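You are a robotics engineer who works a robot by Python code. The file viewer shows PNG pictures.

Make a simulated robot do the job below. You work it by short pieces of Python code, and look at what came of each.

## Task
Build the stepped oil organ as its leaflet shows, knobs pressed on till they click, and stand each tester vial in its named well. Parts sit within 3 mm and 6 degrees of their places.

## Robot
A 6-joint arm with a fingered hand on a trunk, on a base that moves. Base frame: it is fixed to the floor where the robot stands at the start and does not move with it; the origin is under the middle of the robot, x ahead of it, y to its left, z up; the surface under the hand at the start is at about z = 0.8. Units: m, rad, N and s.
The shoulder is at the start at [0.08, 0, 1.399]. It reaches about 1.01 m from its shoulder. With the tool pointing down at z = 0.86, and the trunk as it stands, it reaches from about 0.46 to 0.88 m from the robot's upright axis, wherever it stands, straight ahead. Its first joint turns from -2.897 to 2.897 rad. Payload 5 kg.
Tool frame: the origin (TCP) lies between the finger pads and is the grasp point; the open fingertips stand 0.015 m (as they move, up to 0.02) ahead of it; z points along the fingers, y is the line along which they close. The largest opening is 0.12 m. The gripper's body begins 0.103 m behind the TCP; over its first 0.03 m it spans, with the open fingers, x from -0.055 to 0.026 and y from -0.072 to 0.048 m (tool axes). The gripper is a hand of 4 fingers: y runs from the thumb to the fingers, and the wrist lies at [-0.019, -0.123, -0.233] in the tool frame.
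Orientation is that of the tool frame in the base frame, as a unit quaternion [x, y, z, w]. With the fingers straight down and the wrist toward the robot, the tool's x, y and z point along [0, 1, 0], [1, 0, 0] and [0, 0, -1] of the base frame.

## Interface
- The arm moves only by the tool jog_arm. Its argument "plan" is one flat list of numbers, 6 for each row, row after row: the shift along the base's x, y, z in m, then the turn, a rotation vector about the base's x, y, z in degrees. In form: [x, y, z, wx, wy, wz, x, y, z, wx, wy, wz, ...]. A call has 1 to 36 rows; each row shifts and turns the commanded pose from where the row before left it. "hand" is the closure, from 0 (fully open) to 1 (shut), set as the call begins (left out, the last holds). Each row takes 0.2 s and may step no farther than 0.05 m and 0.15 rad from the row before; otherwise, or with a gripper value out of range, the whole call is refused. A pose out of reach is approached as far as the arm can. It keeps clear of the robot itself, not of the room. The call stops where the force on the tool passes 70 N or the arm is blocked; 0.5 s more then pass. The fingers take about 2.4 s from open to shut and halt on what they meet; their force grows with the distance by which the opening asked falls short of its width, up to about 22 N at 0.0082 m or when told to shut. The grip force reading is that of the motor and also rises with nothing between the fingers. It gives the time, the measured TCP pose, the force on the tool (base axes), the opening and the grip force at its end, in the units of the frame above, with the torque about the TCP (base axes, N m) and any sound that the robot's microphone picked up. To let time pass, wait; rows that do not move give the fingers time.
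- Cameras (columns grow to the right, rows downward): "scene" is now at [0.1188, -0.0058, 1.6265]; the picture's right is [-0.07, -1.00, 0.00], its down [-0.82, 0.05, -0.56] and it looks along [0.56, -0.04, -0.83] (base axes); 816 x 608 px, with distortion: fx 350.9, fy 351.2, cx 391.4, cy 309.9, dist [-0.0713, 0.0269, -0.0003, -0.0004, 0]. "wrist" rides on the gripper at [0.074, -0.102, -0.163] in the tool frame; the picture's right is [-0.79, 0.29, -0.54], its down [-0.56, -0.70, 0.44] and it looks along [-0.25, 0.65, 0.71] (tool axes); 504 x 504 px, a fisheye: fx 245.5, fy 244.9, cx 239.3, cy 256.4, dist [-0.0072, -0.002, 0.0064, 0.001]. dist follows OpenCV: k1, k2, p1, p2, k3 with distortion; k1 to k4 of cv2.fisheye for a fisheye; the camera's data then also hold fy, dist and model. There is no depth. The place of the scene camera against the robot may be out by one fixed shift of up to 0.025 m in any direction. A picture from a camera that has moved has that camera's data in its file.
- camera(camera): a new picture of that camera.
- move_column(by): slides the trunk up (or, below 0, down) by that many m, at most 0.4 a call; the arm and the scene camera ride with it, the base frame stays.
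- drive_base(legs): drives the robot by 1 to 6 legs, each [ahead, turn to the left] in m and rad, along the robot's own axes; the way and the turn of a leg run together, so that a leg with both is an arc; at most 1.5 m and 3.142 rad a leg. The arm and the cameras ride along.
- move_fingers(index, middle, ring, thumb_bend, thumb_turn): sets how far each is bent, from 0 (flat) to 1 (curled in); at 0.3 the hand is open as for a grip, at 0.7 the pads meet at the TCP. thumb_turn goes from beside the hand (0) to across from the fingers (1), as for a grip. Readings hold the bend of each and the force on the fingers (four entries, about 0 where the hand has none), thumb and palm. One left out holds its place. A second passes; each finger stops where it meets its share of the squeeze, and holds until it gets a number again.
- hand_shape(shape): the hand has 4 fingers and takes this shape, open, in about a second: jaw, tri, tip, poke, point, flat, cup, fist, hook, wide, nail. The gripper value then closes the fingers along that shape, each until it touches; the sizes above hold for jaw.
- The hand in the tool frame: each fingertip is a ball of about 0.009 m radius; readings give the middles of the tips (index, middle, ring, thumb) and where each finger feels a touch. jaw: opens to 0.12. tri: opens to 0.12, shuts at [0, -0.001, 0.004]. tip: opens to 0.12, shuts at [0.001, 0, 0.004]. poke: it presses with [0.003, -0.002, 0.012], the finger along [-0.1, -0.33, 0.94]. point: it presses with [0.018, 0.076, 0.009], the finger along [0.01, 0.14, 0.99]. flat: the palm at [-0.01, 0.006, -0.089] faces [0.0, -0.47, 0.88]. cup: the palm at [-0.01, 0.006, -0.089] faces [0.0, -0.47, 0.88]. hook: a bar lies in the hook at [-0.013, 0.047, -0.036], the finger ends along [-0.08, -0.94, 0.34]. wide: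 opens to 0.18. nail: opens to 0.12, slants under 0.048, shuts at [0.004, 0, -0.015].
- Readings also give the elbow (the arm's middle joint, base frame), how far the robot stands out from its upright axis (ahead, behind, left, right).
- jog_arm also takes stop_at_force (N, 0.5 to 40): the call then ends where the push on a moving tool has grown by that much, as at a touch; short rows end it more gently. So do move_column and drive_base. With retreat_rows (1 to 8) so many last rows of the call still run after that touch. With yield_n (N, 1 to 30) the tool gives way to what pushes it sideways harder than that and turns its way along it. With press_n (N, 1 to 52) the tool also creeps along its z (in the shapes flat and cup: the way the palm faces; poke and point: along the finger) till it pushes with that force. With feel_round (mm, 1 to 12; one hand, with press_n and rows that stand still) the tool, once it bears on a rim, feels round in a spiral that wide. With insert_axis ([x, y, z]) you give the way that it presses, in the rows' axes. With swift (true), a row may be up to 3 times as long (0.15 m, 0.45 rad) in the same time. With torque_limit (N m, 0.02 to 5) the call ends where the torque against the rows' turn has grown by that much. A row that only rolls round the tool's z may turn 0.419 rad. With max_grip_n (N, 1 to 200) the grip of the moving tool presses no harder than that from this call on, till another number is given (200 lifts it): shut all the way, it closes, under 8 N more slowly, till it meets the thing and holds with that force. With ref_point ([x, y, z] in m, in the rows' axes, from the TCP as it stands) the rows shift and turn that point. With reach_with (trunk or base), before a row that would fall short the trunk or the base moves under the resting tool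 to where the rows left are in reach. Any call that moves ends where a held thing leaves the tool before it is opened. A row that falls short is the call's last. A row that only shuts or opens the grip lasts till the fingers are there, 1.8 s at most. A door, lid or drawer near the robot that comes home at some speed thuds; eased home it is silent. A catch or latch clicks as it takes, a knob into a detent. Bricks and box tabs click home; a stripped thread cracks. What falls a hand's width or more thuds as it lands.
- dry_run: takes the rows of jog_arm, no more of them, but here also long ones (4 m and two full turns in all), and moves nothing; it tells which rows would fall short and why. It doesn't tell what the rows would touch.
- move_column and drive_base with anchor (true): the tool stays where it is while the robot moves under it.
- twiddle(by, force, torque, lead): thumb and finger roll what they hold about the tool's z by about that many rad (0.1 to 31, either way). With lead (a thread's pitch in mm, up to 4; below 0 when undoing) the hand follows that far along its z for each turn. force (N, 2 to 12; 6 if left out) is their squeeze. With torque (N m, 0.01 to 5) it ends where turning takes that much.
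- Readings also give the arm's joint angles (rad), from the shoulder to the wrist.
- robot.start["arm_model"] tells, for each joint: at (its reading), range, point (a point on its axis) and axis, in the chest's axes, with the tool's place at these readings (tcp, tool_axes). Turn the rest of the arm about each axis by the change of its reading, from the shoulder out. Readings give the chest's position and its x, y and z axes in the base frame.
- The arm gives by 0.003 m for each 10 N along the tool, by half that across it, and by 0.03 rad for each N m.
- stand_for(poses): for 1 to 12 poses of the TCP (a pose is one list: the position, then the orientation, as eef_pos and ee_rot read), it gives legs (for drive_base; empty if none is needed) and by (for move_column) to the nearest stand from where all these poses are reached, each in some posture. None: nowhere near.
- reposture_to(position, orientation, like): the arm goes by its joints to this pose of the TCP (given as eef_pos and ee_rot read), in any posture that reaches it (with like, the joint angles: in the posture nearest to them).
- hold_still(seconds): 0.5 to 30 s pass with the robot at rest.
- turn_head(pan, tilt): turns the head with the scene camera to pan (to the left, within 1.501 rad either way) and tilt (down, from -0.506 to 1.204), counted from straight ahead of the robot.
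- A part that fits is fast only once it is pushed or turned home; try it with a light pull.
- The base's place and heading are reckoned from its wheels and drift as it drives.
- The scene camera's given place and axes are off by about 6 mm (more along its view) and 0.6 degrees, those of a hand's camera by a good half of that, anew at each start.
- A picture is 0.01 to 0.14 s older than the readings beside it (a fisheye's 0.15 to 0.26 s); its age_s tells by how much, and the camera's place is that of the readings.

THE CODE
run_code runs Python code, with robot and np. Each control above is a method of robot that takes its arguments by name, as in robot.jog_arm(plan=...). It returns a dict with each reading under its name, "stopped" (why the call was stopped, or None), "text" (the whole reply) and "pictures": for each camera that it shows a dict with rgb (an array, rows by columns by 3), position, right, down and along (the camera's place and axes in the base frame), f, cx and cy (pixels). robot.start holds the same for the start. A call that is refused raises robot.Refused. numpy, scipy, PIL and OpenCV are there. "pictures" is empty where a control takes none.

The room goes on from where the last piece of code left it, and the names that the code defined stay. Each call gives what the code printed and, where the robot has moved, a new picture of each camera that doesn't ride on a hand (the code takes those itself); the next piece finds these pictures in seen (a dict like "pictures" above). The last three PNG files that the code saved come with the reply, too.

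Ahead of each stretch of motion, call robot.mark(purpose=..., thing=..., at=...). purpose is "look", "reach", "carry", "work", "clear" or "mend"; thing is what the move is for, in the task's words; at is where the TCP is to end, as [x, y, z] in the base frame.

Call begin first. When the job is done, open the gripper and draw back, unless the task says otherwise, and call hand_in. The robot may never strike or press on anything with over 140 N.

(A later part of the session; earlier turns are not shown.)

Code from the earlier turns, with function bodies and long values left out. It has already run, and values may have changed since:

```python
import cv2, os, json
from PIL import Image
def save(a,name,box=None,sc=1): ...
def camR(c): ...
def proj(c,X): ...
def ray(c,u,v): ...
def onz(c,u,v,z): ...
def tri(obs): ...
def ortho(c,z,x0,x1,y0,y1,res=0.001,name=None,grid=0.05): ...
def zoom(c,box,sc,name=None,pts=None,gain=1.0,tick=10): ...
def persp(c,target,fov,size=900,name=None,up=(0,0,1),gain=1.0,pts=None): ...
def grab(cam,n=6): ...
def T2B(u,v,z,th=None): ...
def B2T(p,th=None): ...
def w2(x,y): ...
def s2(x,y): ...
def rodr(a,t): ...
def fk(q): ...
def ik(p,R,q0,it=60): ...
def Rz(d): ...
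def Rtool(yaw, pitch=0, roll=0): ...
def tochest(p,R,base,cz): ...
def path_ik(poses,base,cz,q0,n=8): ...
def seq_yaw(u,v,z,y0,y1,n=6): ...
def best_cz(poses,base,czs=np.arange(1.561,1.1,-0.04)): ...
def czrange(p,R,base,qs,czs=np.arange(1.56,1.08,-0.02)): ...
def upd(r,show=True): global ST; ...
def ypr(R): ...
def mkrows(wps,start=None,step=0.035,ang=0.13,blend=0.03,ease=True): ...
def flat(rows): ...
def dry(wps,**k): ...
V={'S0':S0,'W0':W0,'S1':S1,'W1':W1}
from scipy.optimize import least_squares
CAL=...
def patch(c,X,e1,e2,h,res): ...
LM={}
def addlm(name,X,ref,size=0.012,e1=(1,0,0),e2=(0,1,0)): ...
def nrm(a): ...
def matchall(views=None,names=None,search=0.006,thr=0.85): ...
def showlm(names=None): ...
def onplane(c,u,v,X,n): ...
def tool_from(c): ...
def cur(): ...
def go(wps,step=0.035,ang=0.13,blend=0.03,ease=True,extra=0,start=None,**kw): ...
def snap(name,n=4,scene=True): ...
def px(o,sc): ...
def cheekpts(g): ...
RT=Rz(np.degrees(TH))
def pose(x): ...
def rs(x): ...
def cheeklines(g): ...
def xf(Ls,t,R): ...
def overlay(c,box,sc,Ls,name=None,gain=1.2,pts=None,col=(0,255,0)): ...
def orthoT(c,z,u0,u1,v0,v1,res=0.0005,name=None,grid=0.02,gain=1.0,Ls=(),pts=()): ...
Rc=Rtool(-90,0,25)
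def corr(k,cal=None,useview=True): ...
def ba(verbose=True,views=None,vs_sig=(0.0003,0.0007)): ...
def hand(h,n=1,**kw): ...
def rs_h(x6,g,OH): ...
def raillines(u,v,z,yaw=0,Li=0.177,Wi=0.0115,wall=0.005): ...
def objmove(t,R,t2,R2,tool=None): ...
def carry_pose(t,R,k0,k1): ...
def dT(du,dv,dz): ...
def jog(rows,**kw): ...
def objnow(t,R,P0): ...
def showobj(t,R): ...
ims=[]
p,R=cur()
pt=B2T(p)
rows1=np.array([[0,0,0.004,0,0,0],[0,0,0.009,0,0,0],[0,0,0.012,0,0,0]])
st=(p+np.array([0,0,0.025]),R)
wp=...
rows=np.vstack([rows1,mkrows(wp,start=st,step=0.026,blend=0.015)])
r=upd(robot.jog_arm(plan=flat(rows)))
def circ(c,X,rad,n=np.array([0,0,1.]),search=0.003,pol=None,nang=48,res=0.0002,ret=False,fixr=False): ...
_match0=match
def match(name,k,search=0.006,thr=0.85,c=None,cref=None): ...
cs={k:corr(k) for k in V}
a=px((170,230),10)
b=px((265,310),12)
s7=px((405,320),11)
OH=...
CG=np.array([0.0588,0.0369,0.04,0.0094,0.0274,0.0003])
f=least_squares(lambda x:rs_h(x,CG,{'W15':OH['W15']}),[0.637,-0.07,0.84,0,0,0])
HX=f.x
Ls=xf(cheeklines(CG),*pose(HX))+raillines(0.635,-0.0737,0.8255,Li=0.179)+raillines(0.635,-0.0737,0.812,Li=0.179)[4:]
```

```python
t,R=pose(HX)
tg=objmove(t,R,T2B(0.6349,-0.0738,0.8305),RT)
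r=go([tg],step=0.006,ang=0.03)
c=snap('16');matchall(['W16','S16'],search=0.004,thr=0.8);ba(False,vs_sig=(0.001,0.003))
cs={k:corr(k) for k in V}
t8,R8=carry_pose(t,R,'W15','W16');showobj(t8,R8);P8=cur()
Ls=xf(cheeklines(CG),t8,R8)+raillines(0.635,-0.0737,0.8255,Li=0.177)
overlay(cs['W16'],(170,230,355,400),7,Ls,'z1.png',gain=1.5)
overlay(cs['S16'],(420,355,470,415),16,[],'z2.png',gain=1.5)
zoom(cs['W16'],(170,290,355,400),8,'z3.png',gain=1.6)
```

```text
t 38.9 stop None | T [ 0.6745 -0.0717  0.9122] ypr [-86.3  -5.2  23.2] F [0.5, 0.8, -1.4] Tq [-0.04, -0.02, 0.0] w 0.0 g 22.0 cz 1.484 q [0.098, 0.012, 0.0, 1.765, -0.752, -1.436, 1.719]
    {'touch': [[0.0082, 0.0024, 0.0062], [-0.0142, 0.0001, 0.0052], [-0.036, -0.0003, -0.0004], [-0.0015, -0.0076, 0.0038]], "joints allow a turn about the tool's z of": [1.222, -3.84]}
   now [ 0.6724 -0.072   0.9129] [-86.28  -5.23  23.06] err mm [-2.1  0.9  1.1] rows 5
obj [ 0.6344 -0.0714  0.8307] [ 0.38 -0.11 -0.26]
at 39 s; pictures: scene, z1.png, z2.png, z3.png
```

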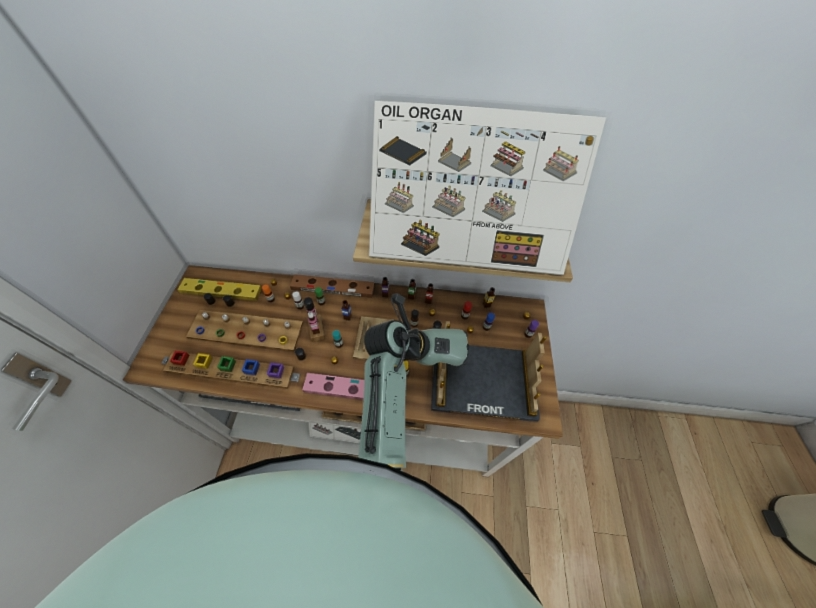

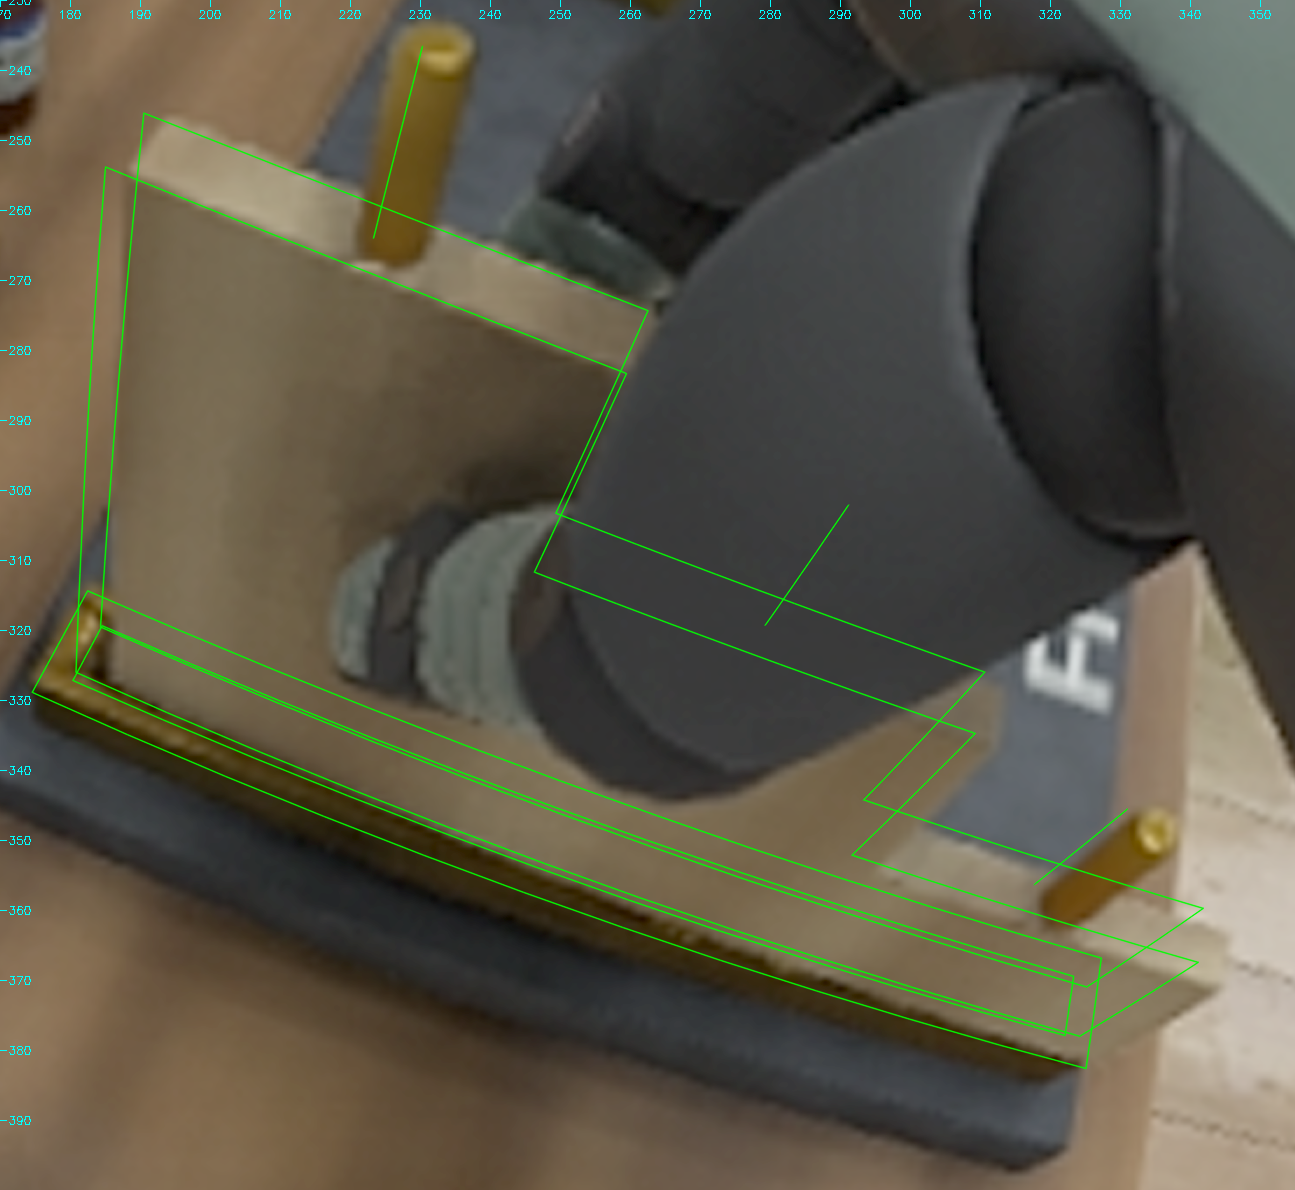

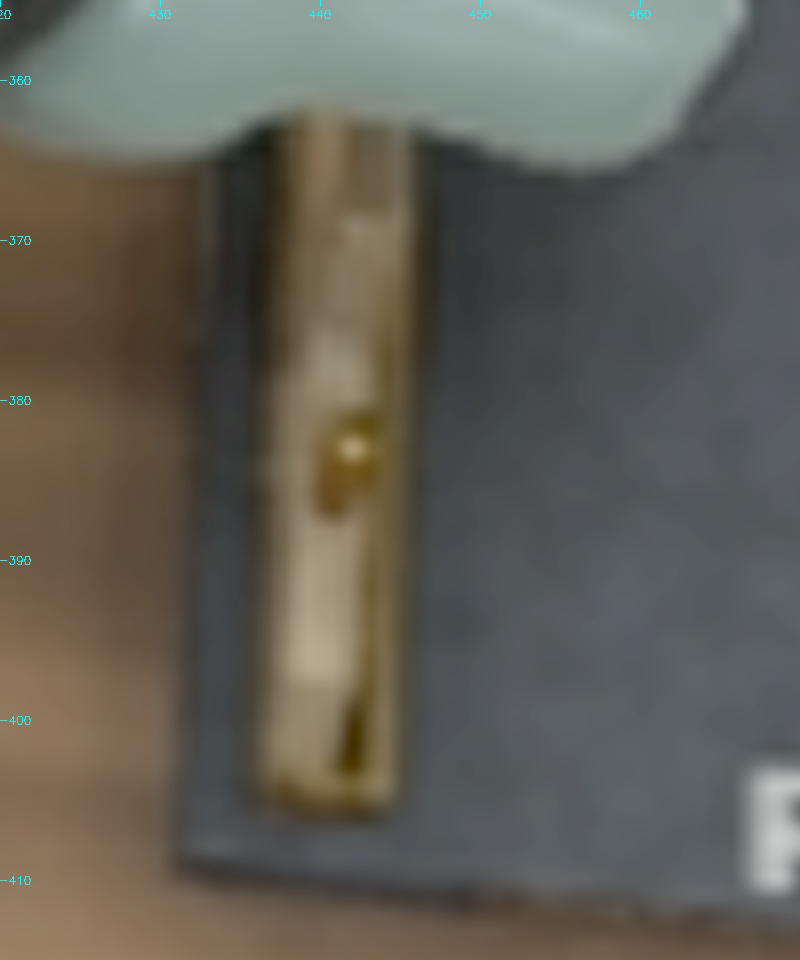

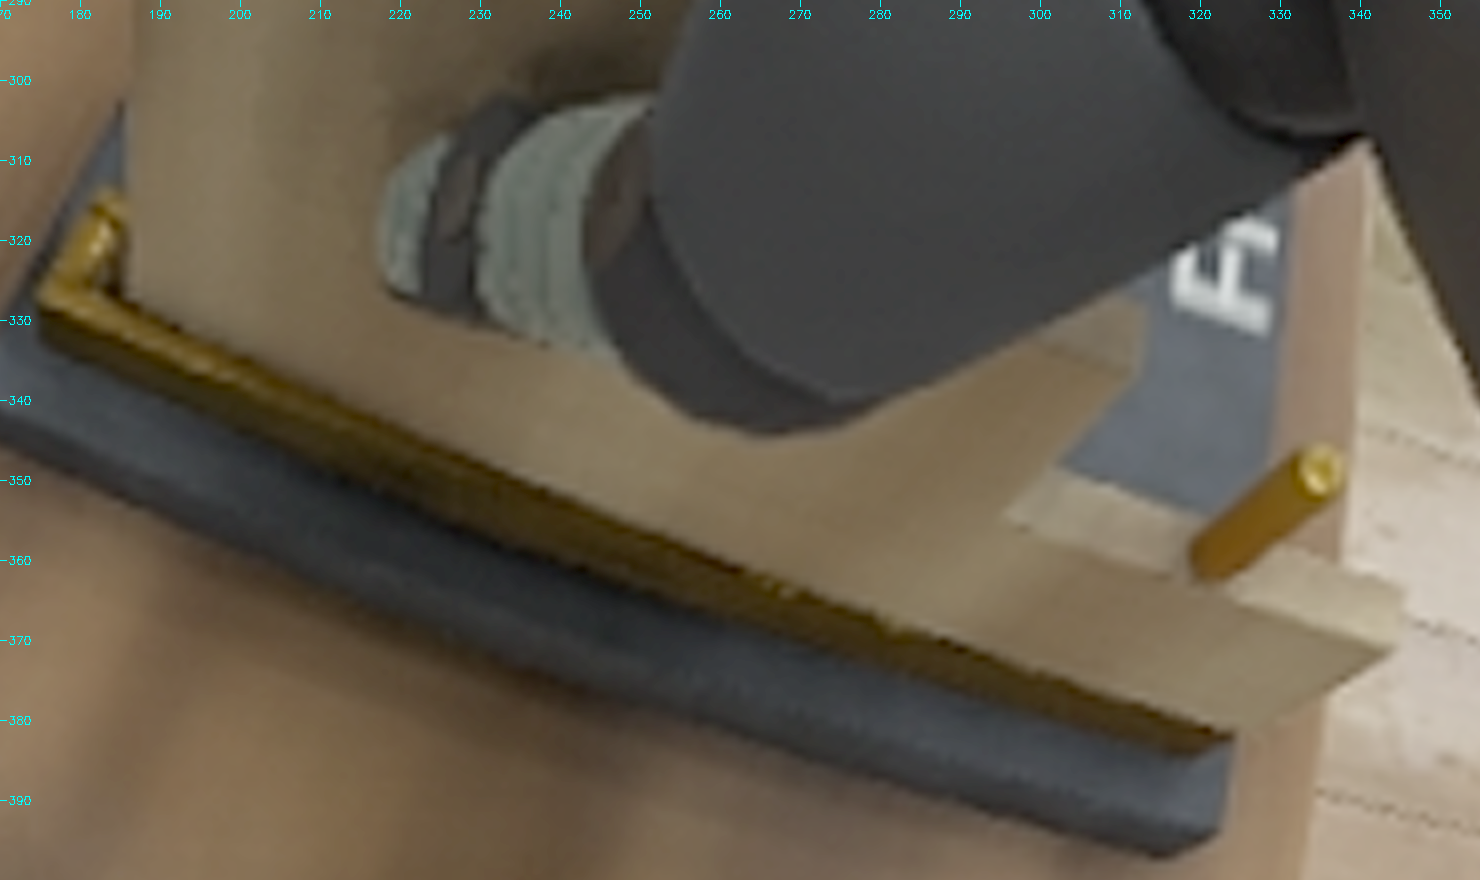

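```python
from scipy.ndimage import gaussian_filter1d, map_coordinates
def edgefit(x0,fn,views,sig,search=(4,3,2,1.5),masks=None,minG=3.0,sp=2.5,verbose=True,color=False):
    x=np.array(x0,float);x00=x.copy();sig=np.array(sig,float)
    for S_ in search:
        data=[]
        for k,c in views.items():
            img=c['rgb'].astype(np.float32);H,Wd=img.shape[:2]
            for si,(a,b) in enumerate(fn(x,k)):
                q=proj(c,np.array([a,b]));n=int(np.linalg.norm(q[1]-q[0])/sp)
                if n<1: continue
                ts=(np.arange(n)+0.5)/n;X=a+ts[:,None]*(b-a);uv=proj(c,X);tg=proj(c,X+(b-a)*1e-3)-uv;tg/=np.linalg.norm(tg,axis=1)[:,None];nn=np.c_[-tg[:,1],tg[:,0]]
                ds=np.arange(-S_-1,S_+1.01,0.125)
                pr=0
                for o in(-1,0,1):
                    G=(uv[:,None,:]+o*tg[:,None,:]*0.8+ds[None,:,None]*nn[:,None,:]).astype(np.float32)
                    pr=pr+cv2.remap(img,G[...,0],G[...,1],cv2.INTER_CUBIC)/3
                g=np.linalg.norm(gaussian_filter1d(pr,3,axis=1,order=1,mode='nearest'),axis=2)*8
                gw=g*np.exp(-0.5*(ds/(S_*1.0))**2);gw[:,:6]=0;gw[:,-6:]=0
                for i in range(n):
                    u,v=uv[i]
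                    if not(3<u<Wd-3 and 3<v<H-3): continue
                    if masks and k in masks and masks[k][int(round(v)),int(round(u))]: continue
                    loc=np.where((g[i,1:-1]>=g[i,:-2])&(g[i,1:-1]>=g[i,2:]))[0]+1
                    if len(loc)==0: continue
                    j=loc[gw[i,loc].argmax()]
                    if gw[i,j]<minG: continue
                    data.append((k,si,ts[i],uv[i]+ds[j]*nn[i],nn[i],min(1,g[i,j]/15)))
        byk={k:[d for d in data if d[0]==k] for k in views}
        arr={k:(np.array([d[1] for d in D]),np.array([d[2] for d in D]),np.array([d[3] for d in D]),np.array([d[4] for d in D]),np.array([d[5] for d in D])) for k,D in byk.items() if D}
        def rsd(x):
            o=[]
            for k,(si,ts,pp,nn,w) in arr.items():
                Sg=np.array(fn(x,k));X=Sg[si,0]+ts[:,None]*(Sg[si,1]-Sg[si,0])
                o.append(np.sum((proj(views[k],X)-pp)*nn,1)*w)
            return np.r_[np.concatenate(o),0.5*(x-x00)/sig]
        f=least_squares(rsd,x,loss='cauchy',f_scale=0.5,x_scale=sig);x=f.x
    if verbose: print('edgefit n',len(data),'med',np.median(np.abs(f.fun[:len(data)])).round(2),'inl',np.mean(np.abs(f.fun[:len(data)])<0.6).round(2))
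    return x
HANDMASK=np.zeros((504,504),np.uint8)
cv2.fillPoly(HANDMASK,[np.array([(212,312),(222,300),(246,298),(258,278),(234,262),(243,236),(286,200),(300,186),(330,186),(504,235),(504,445),(440,440),(400,400),(372,370),(338,313),(272,348),(252,346),(238,338),(212,328)])],1)
def cheekvis(g):
    P=cheekpts(g)
    return [(P[a],P[b]) for a,b in [('t3bl','t3fl'),('t3br','t3fr'),('t3bl','t3br'),('t3bl','b0bl'),('b0bl','b0fl'),('b0fl','t1fl'),('t1fl','t1bl'),('t1fr','t1br'),('t1fl','t1fr'),('t2fl','t1bl'),('t2fl','t2bl'),('t2fl','t2fr')]]
def pinsil(c,b,t,r=0.0035):
    d=np.cross(t-b,b-c['position']);d/=np.linalg.norm(d);return [(b+(t-b)*0.2+s*r*d,b+(t-b)*0.85+s*r*d) for s in(1,-1)]
def cheekfn(g,c):
    P=cheekpts(g)
    def fn(x,k):
        t,R=pose(x);return xf(cheekvis(g),t,R)+pinsil(c,t+R@P['p3b'],t+R@P['p3t'])+pinsil(c,t+R@P['p1b'],t+R@P['p1t'])
    return fn
c2=grab('wrist',4);print('picture change',np.abs(c2['rgb'].astype(int)-V['W16']['rgb'])[230:400,170:355].mean())
a=px((170,230),7);b=px((170,290),8)
OH={'W16':dict(t3bl=a(130,172),t3br=a(168,120),p3b=a(392,243),p3t=a(441,47),b0bl=b(122,287),t2fl=b(1133,375),t1bl=b(1000,520),p1b=b(1212,558),p1t=b(1320,468),t1fl=b(1394,650),b0fl=b(1240,735))}
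f=least_squares(lambda x:rs_h(x,CG,OH),HX);HX=f.x;print(HX[:3],np.degrees(HX[3:]),rs_h(HX,CG,OH).round(1))
HX2=edgefit(HX,cheekfn(CG,cs['W16']),{'W16':cs['W16']},[0.003]*3+[0.03]*3,masks={'W16':HANDMASK},search=(2,1.5,1.5));print(HX2[:3],np.degrees(HX2[3:]))
print('rail',B2T(onz(cs['W16'],*b(38,298),0.8255)),B2T(onz(cs['W16'],*b(1187,757),0.812)),B2T(onz(cs['W16'],*b(40,335),0.812)))
overlay(cs['W16'],(170,230,355,400),7,xf(cheeklines(CG),*pose(HX2)),'z1.png',gain=1.5)
overlay(cs['S16'],(420,355,470,415),16,xf(cheeklines(CG),*pose(HX2)),'z2.png',gain=1.5)
```

```text
picture change 0.5649284578696343
[ 0.6303 -0.0703  0.8311] [ 0.2748  0.8544 -2.4127] [-0.  -0.5  0.3 -0.6  0.3  0.  -0.   0.6 -0.5  0.4  0.3  0.5 -0.5 -0.3 -0.8 -0.2 -1.   0.3 -0.1  0.   2.2 -0.3]
edgefit n 223 med 0.37 inl 0.78
[ 0.6293 -0.0695  0.8309] [ 1.0275  1.7279 -2.5479]
rail [ 0.7292 -0.0649  0.8255] [ 0.5435 -0.0637  0.812 ] [ 0.7292 -0.0654  0.812 ]
at 39 s; pictures: z1.png, z2.png
```

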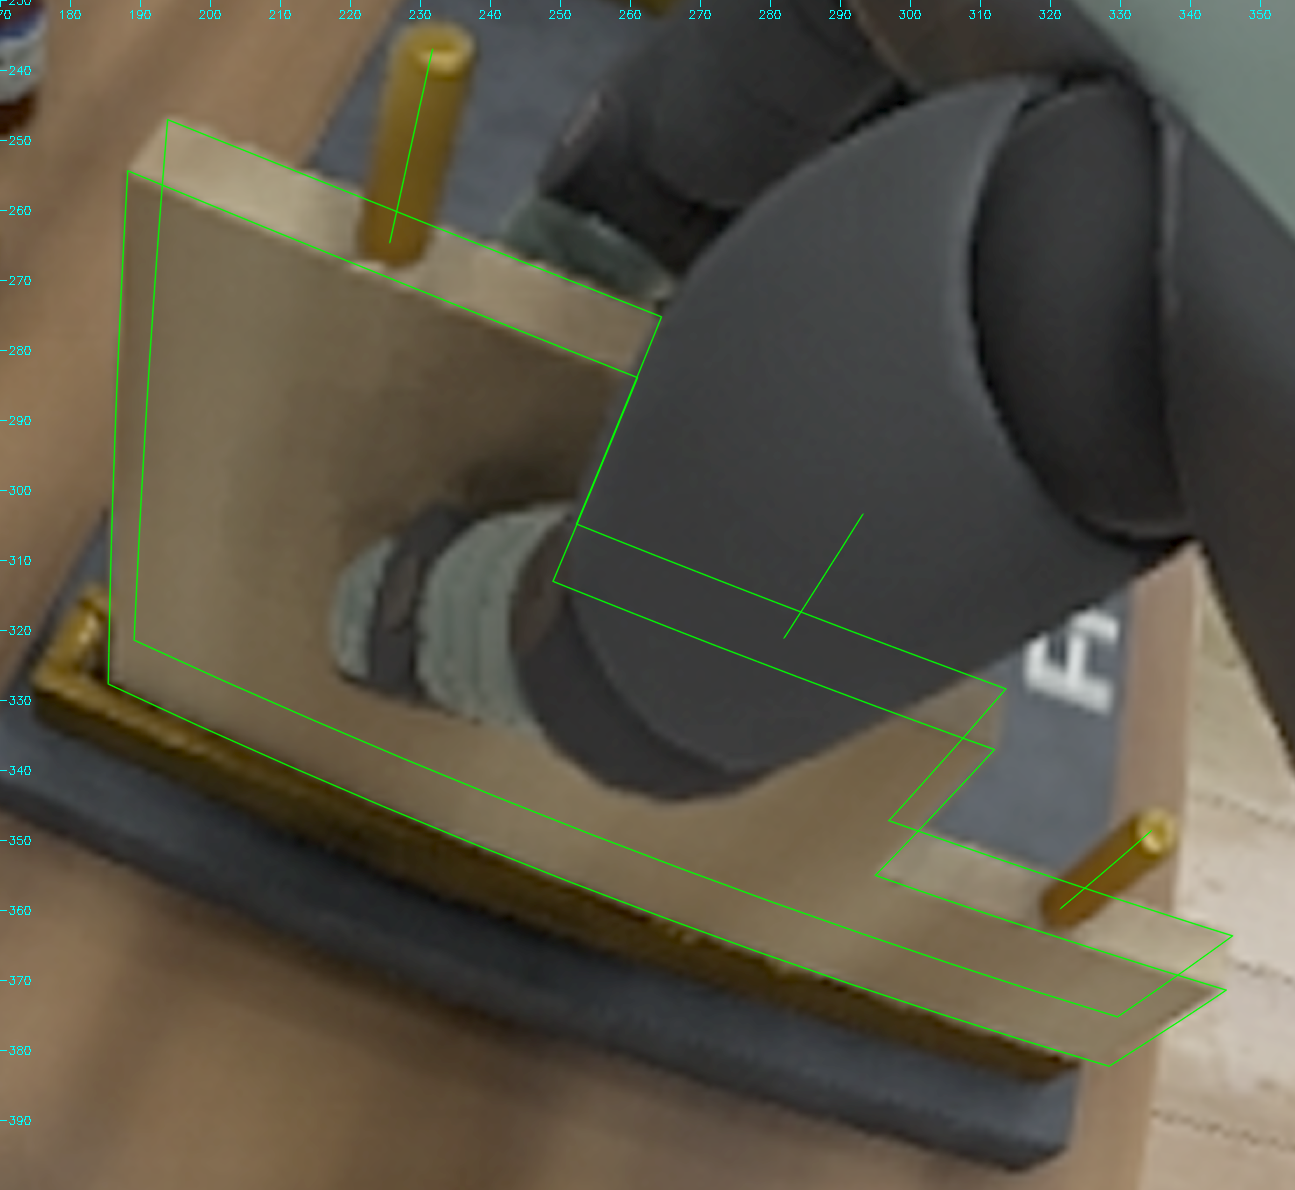

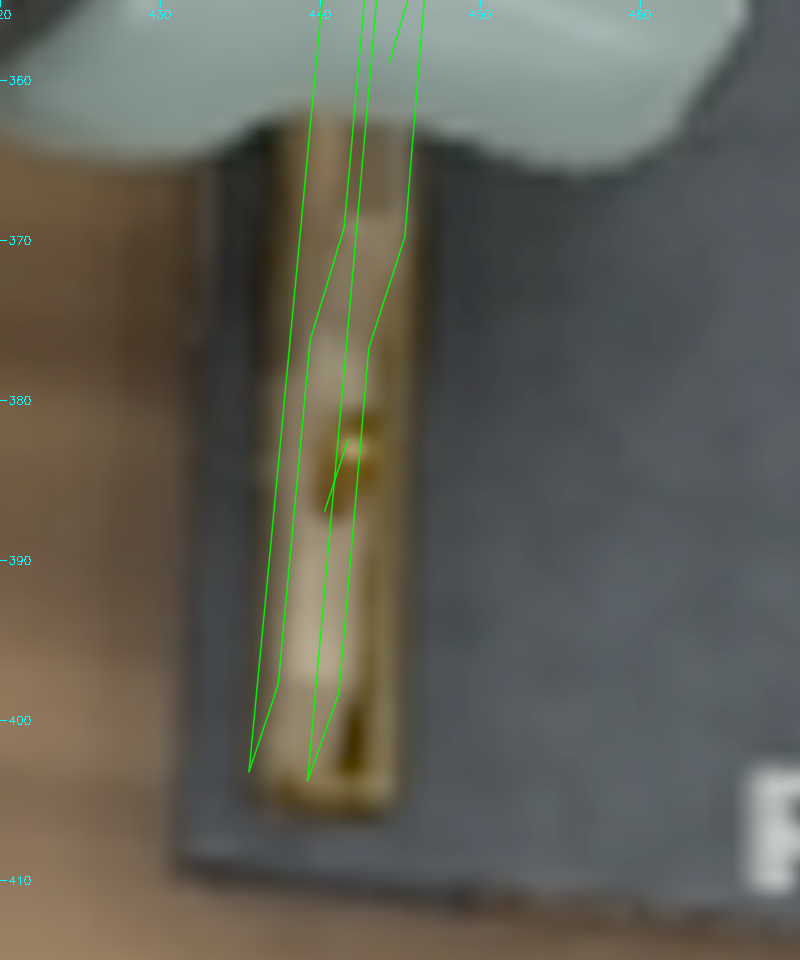

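```python
r=upd(robot.hold_still(seconds=0.5));print(r['finger forces'],r['fingertips'],B2T(cur()[0]))
c=snap('17');matchall(['W17','S17'],search=0.004,thr=0.8);ba(False,vs_sig=(0.001,0.003));cs={k:corr(k) for k in V}
HX3=edgefit(HX,cheekfn(CG,cs['W17']),{'W17':cs['W17']},[0.003]*3+[0.03]*3,masks={'W17':HANDMASK},search=(5,3,2,1.5));print(HX3[:3],np.degrees(HX3[3:]))
Ls=xf(cheeklines(CG),*pose(HX3))+raillines(0.635,-0.0737,0.8255,Li=0.177)[4:]
overlay(cs['W17'],(170,230,355,400),7,Ls,'z1.png',gain=1.5)
overlay(cs['S17'],(420,355,470,415),16,Ls,'z2.png',gain=1.5)
```

```text
t 39.4 stop None | T [ 0.6747 -0.0719  0.9123] ypr [-86.2  -5.7  23.2] F [-0.7, 0.7, -0.8] Tq [-0.02, -0.02, 0.01] w 0.0 g 22.3 cz 1.484 q [0.094, 0.012, 0.0, 1.761, -0.761, -1.435, 1.724]
    {'mean force': [-0.46, -0.38, -0.74], 'touch': [[0.0094, 0.0032, 0.0065], [-0.014, 0.0016, 0.0054], [-0.0359, 0.001, -0.0003], [-0.0027, -0.0071, 0.0033]]}
[12.4, 4.2, 3.4, 0.0, 20.0, 0.1] [[0.0078, 0.0089, 0.0054], [-0.0133, 0.0088, 0.0047], [-0.0368, 0.0087, 0.0011], [-0.0026, -0.0153, 0.0041]] [ 0.6735 -0.0721  0.9127]
edgefit n 201 med 0.25 inl 0.75
[ 0.6311 -0.067   0.8392] [-0.4493  0.4072 -0.4945]
at 39 s; pictures: scene, z1.png, z2.png
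```

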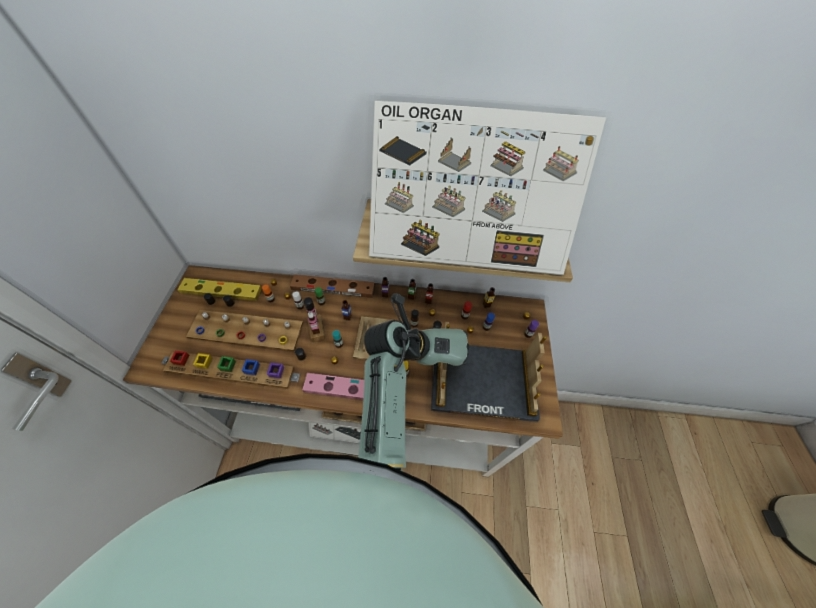

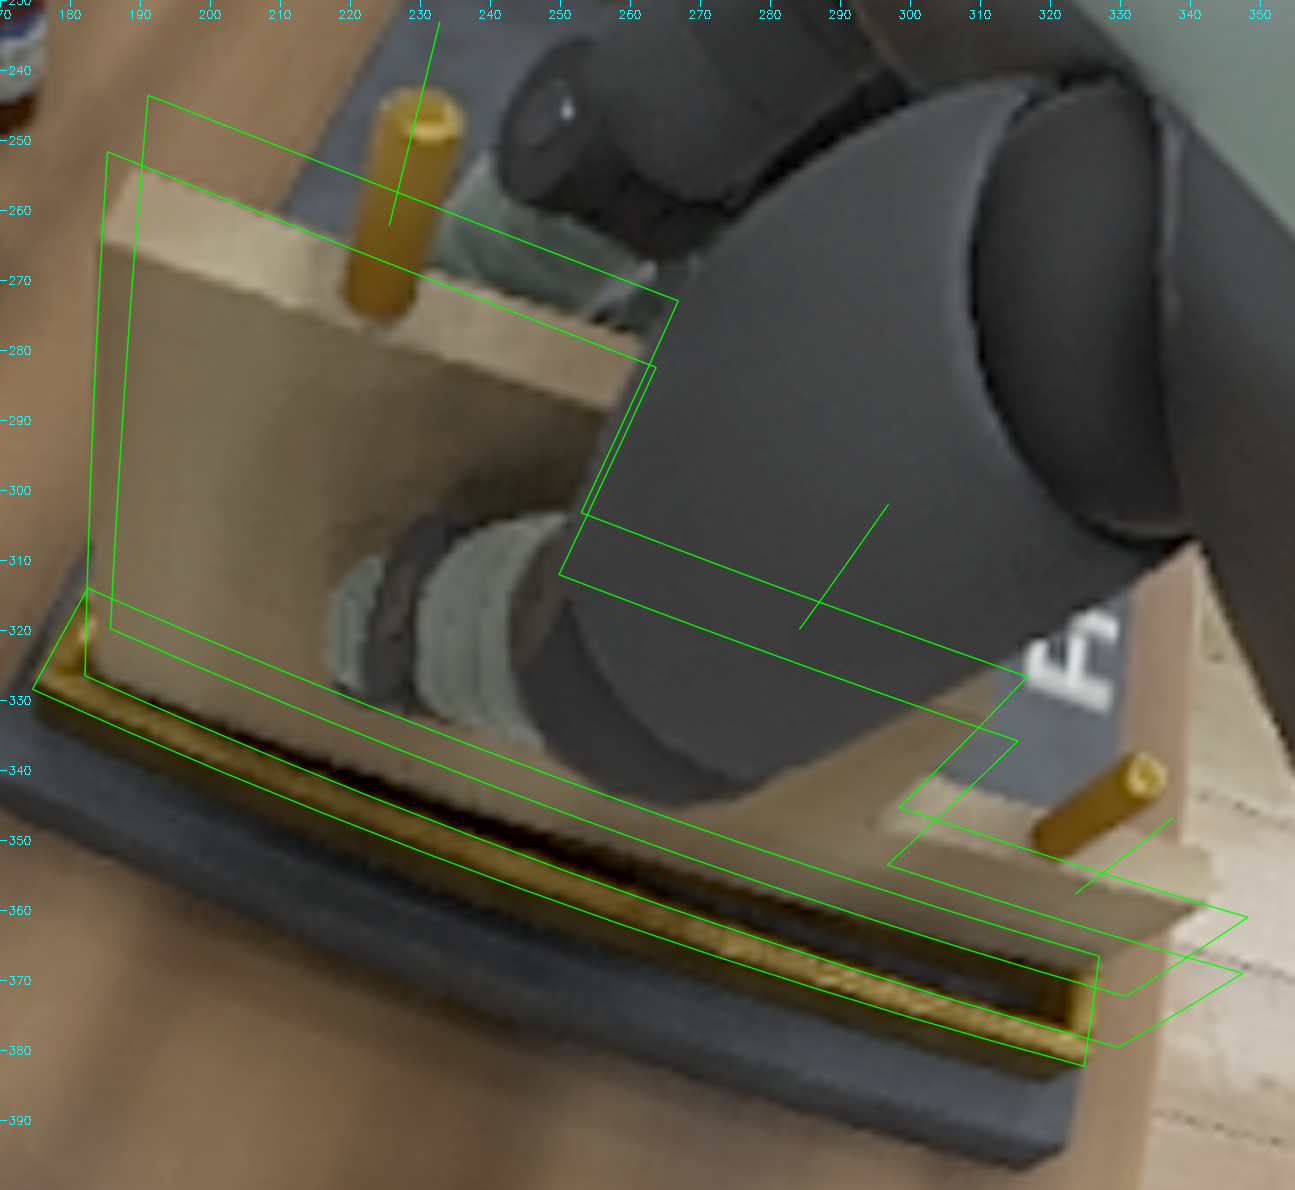

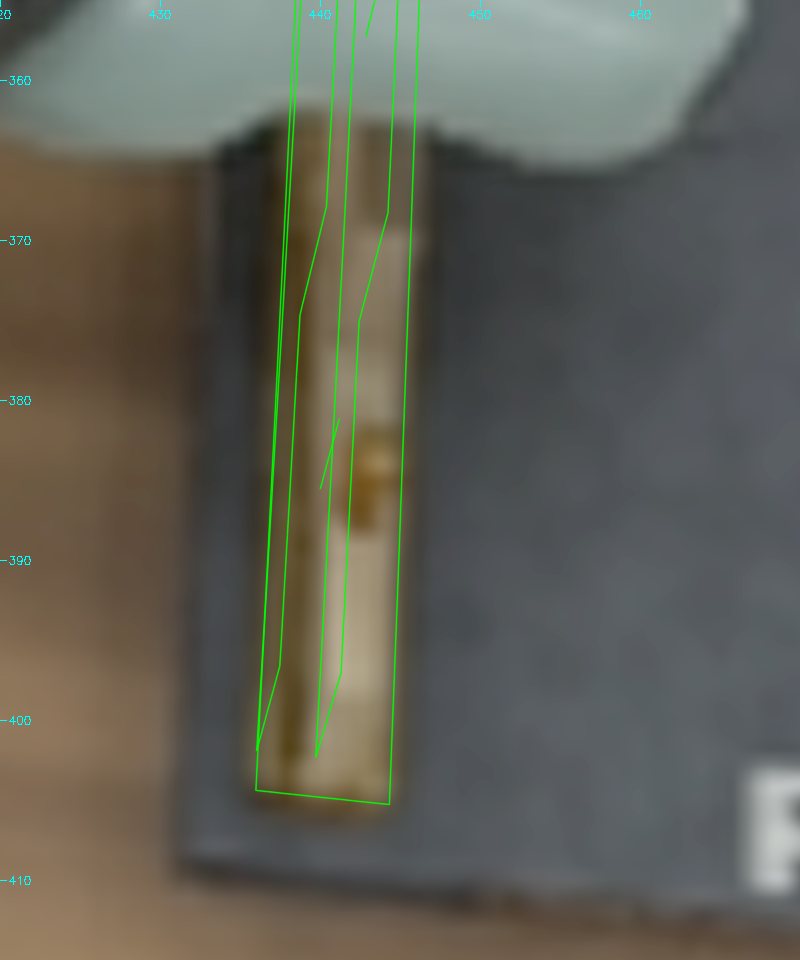

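```python
r=hand(1.0,n=4,max_grip_n=11)
snap('18')
r=upd(robot.hold_still(seconds=0.5));print(r['finger forces'],r['fingertips'],B2T(cur()[0]))
snap('19')
Image.fromarray(np.vstack([zoom(V[k],(170,230,355,400),4,gain=1.5) for k in('W18','W19')])).save('z1.png')
Image.fromarray(np.hstack([zoom(V[k],(425,355,455,415),12,gain=1.5) for k in('S16','S17','S18','S19')])).save('z2.png')
```

```text
t 40.6 stop None | T [ 0.6745 -0.0718  0.9121] ypr [-86.1  -5.8  23.2] F [1.0, -0.5, -1.3] Tq [0.02, -0.06, 0.02] w 0.0 g 11.3 cz 1.484 q [0.094, 0.012, 0.0, 1.761, -0.763, -1.435, 1.724]
    {'mean force': [-0.11, -0.12, -1.18], 'touch': [[0.0092, 0.0022, 0.0061], [-0.0138, 0.001, 0.005], [-0.0364, 0.0011, 0.0011], [-0.0021, -0.0077, 0.0037]], "joints allow a turn about the tool's z of": [1.222, -3.84]}
   now [ 0.6733 -0.0722  0.9126] [-86.16  -5.67  23.14] ff [9.6, 0.8, 1.9, 0.0, 12.3, 0.0] tips [[0.0086, 0.0087, 0.0059], [-0.0149, 0.0089, 0.0057], [-0.0368, 0.0087, 0.0011], [-0.0022, -0.0153, 0.0044]] bend [0.68, 0.69, 0.7, 0.69, 1.0]
t 41.1 stop None | T [ 0.6746 -0.0719  0.9122] ypr [-86.1  -5.8  23.2] F [-0.3, -0.1, -1.0] Tq [-0.01, -0.02, -0.01] w 0.0 g 11.2 cz 1.484 q [0.094, 0.012, 0.0, 1.761, -0.763, -1.435, 1.724]
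    {'mean force': [0.06, 0.23, -0.87], 'touch': [[0.0083, 0.0016, 0.0065], [-0.015, 0.0006, 0.0047], [-0.0362, -0.0002, -0.0003], [-0.0013, -0.0079, 0.0044]]}
[9.7, 0.9, 1.5, 0.0, 12.1, 0.0] [[0.0086, 0.0087, 0.0059], [-0.0149, 0.0089, 0.0057], [-0.0368, 0.0087, 0.0011], [-0.0022, -0.0153, 0.0044]] [ 0.6733 -0.0722  0.9126]
at 41 s; pictures: scene, z1.png, z2.png
```

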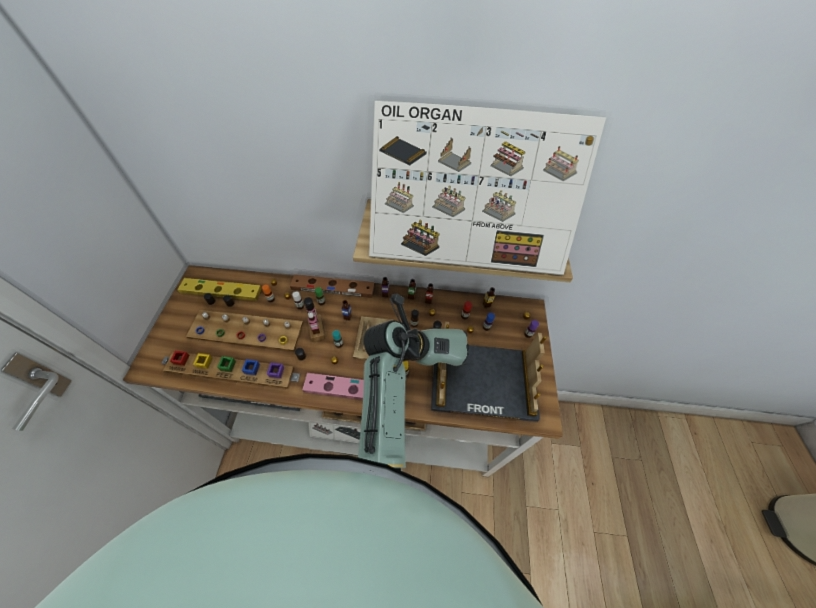

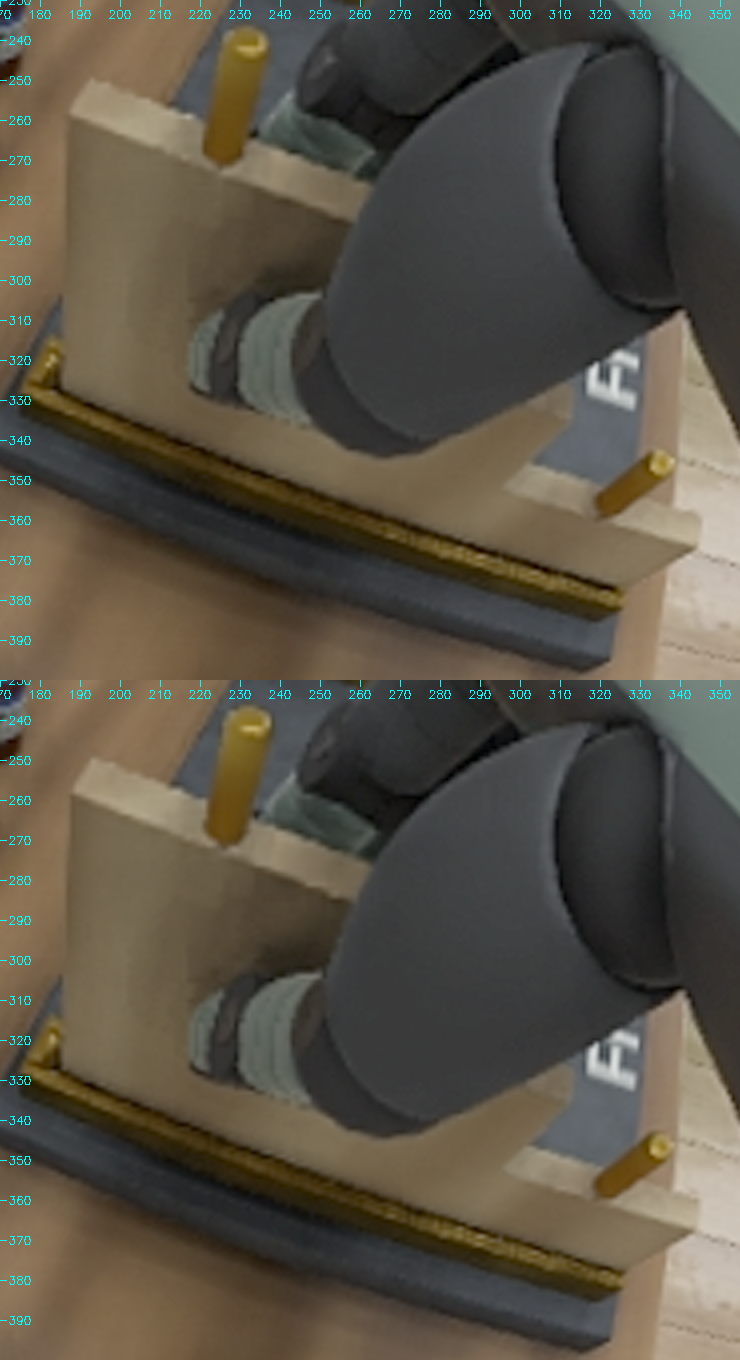

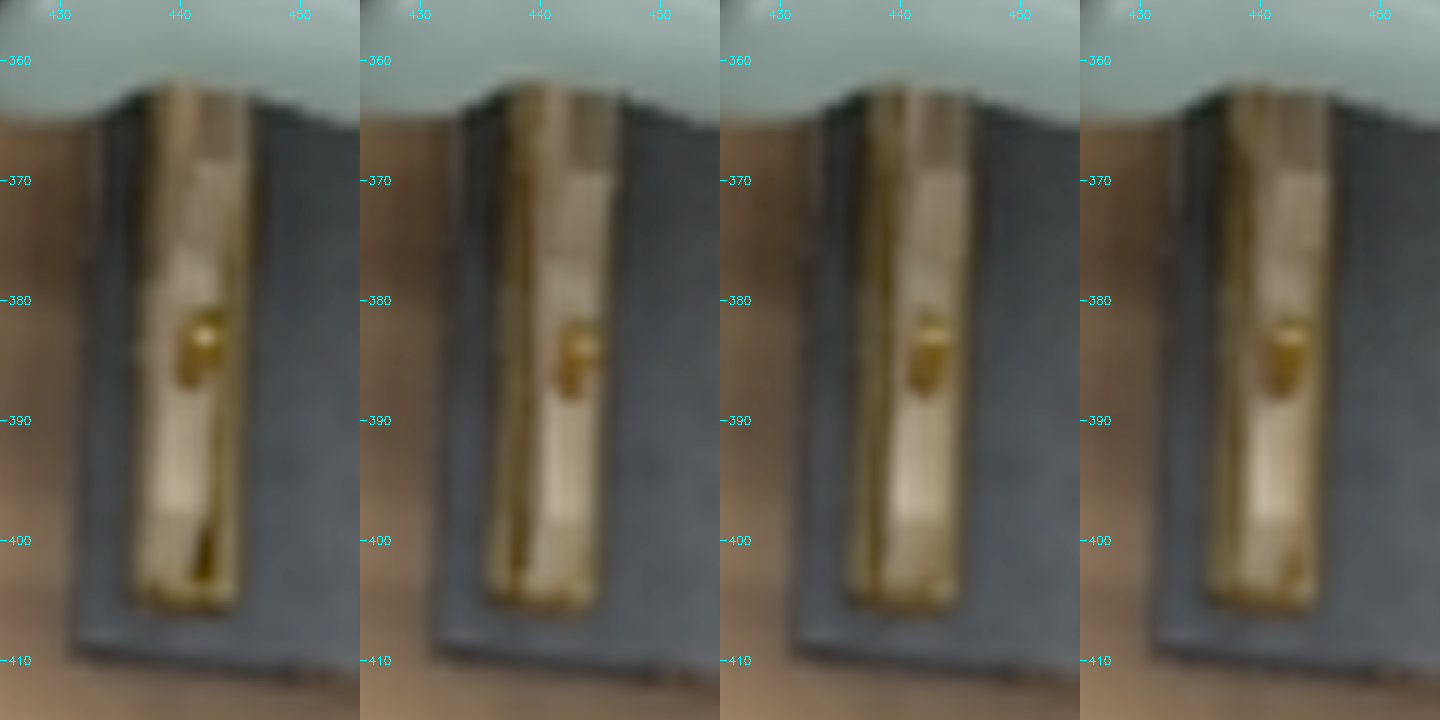

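```python
matchall(['W18','S18','W19','S19'],search=0.004,thr=0.8);ba(False,vs_sig=(0.001,0.003));cs={k:corr(k) for k in V}
for k in('W18','W19'):
    HX3=edgefit([0.6305,-0.073,0.830,0,0,0],cheekfn(CG,cs[k]),{k:cs[k]},[0.002]*3+[0.02]*3,masks={k:HANDMASK},search=(4,3,2,1.5));print(HX3[:3],np.degrees(HX3[3:]))
Ls=xf(cheeklines(CG),*pose(HX3))+raillines(0.635,-0.0737,0.8255,Li=0.177)[4:]
overlay(cs['W19'],(170,230,355,400),7,Ls,'z1.png',gain=1.5)
overlay(cs['S19'],(420,355,470,415),16,Ls,'z2.png',gain=1.5)
zoom(cs['W19'],(170,290,355,400),8,'z3.png',gain=1.6)
```

```text
edgefit n 219 med 0.25 inl 0.84
[ 0.6298 -0.0741  0.8308] [-1.4133  0.9948 -0.1308]
edgefit n 220 med 0.25 inl 0.87
[ 0.6302 -0.0735  0.8309] [-1.3127  0.5845 -0.2859]
at 41 s; pictures: z1.png, z2.png, z3.png
```

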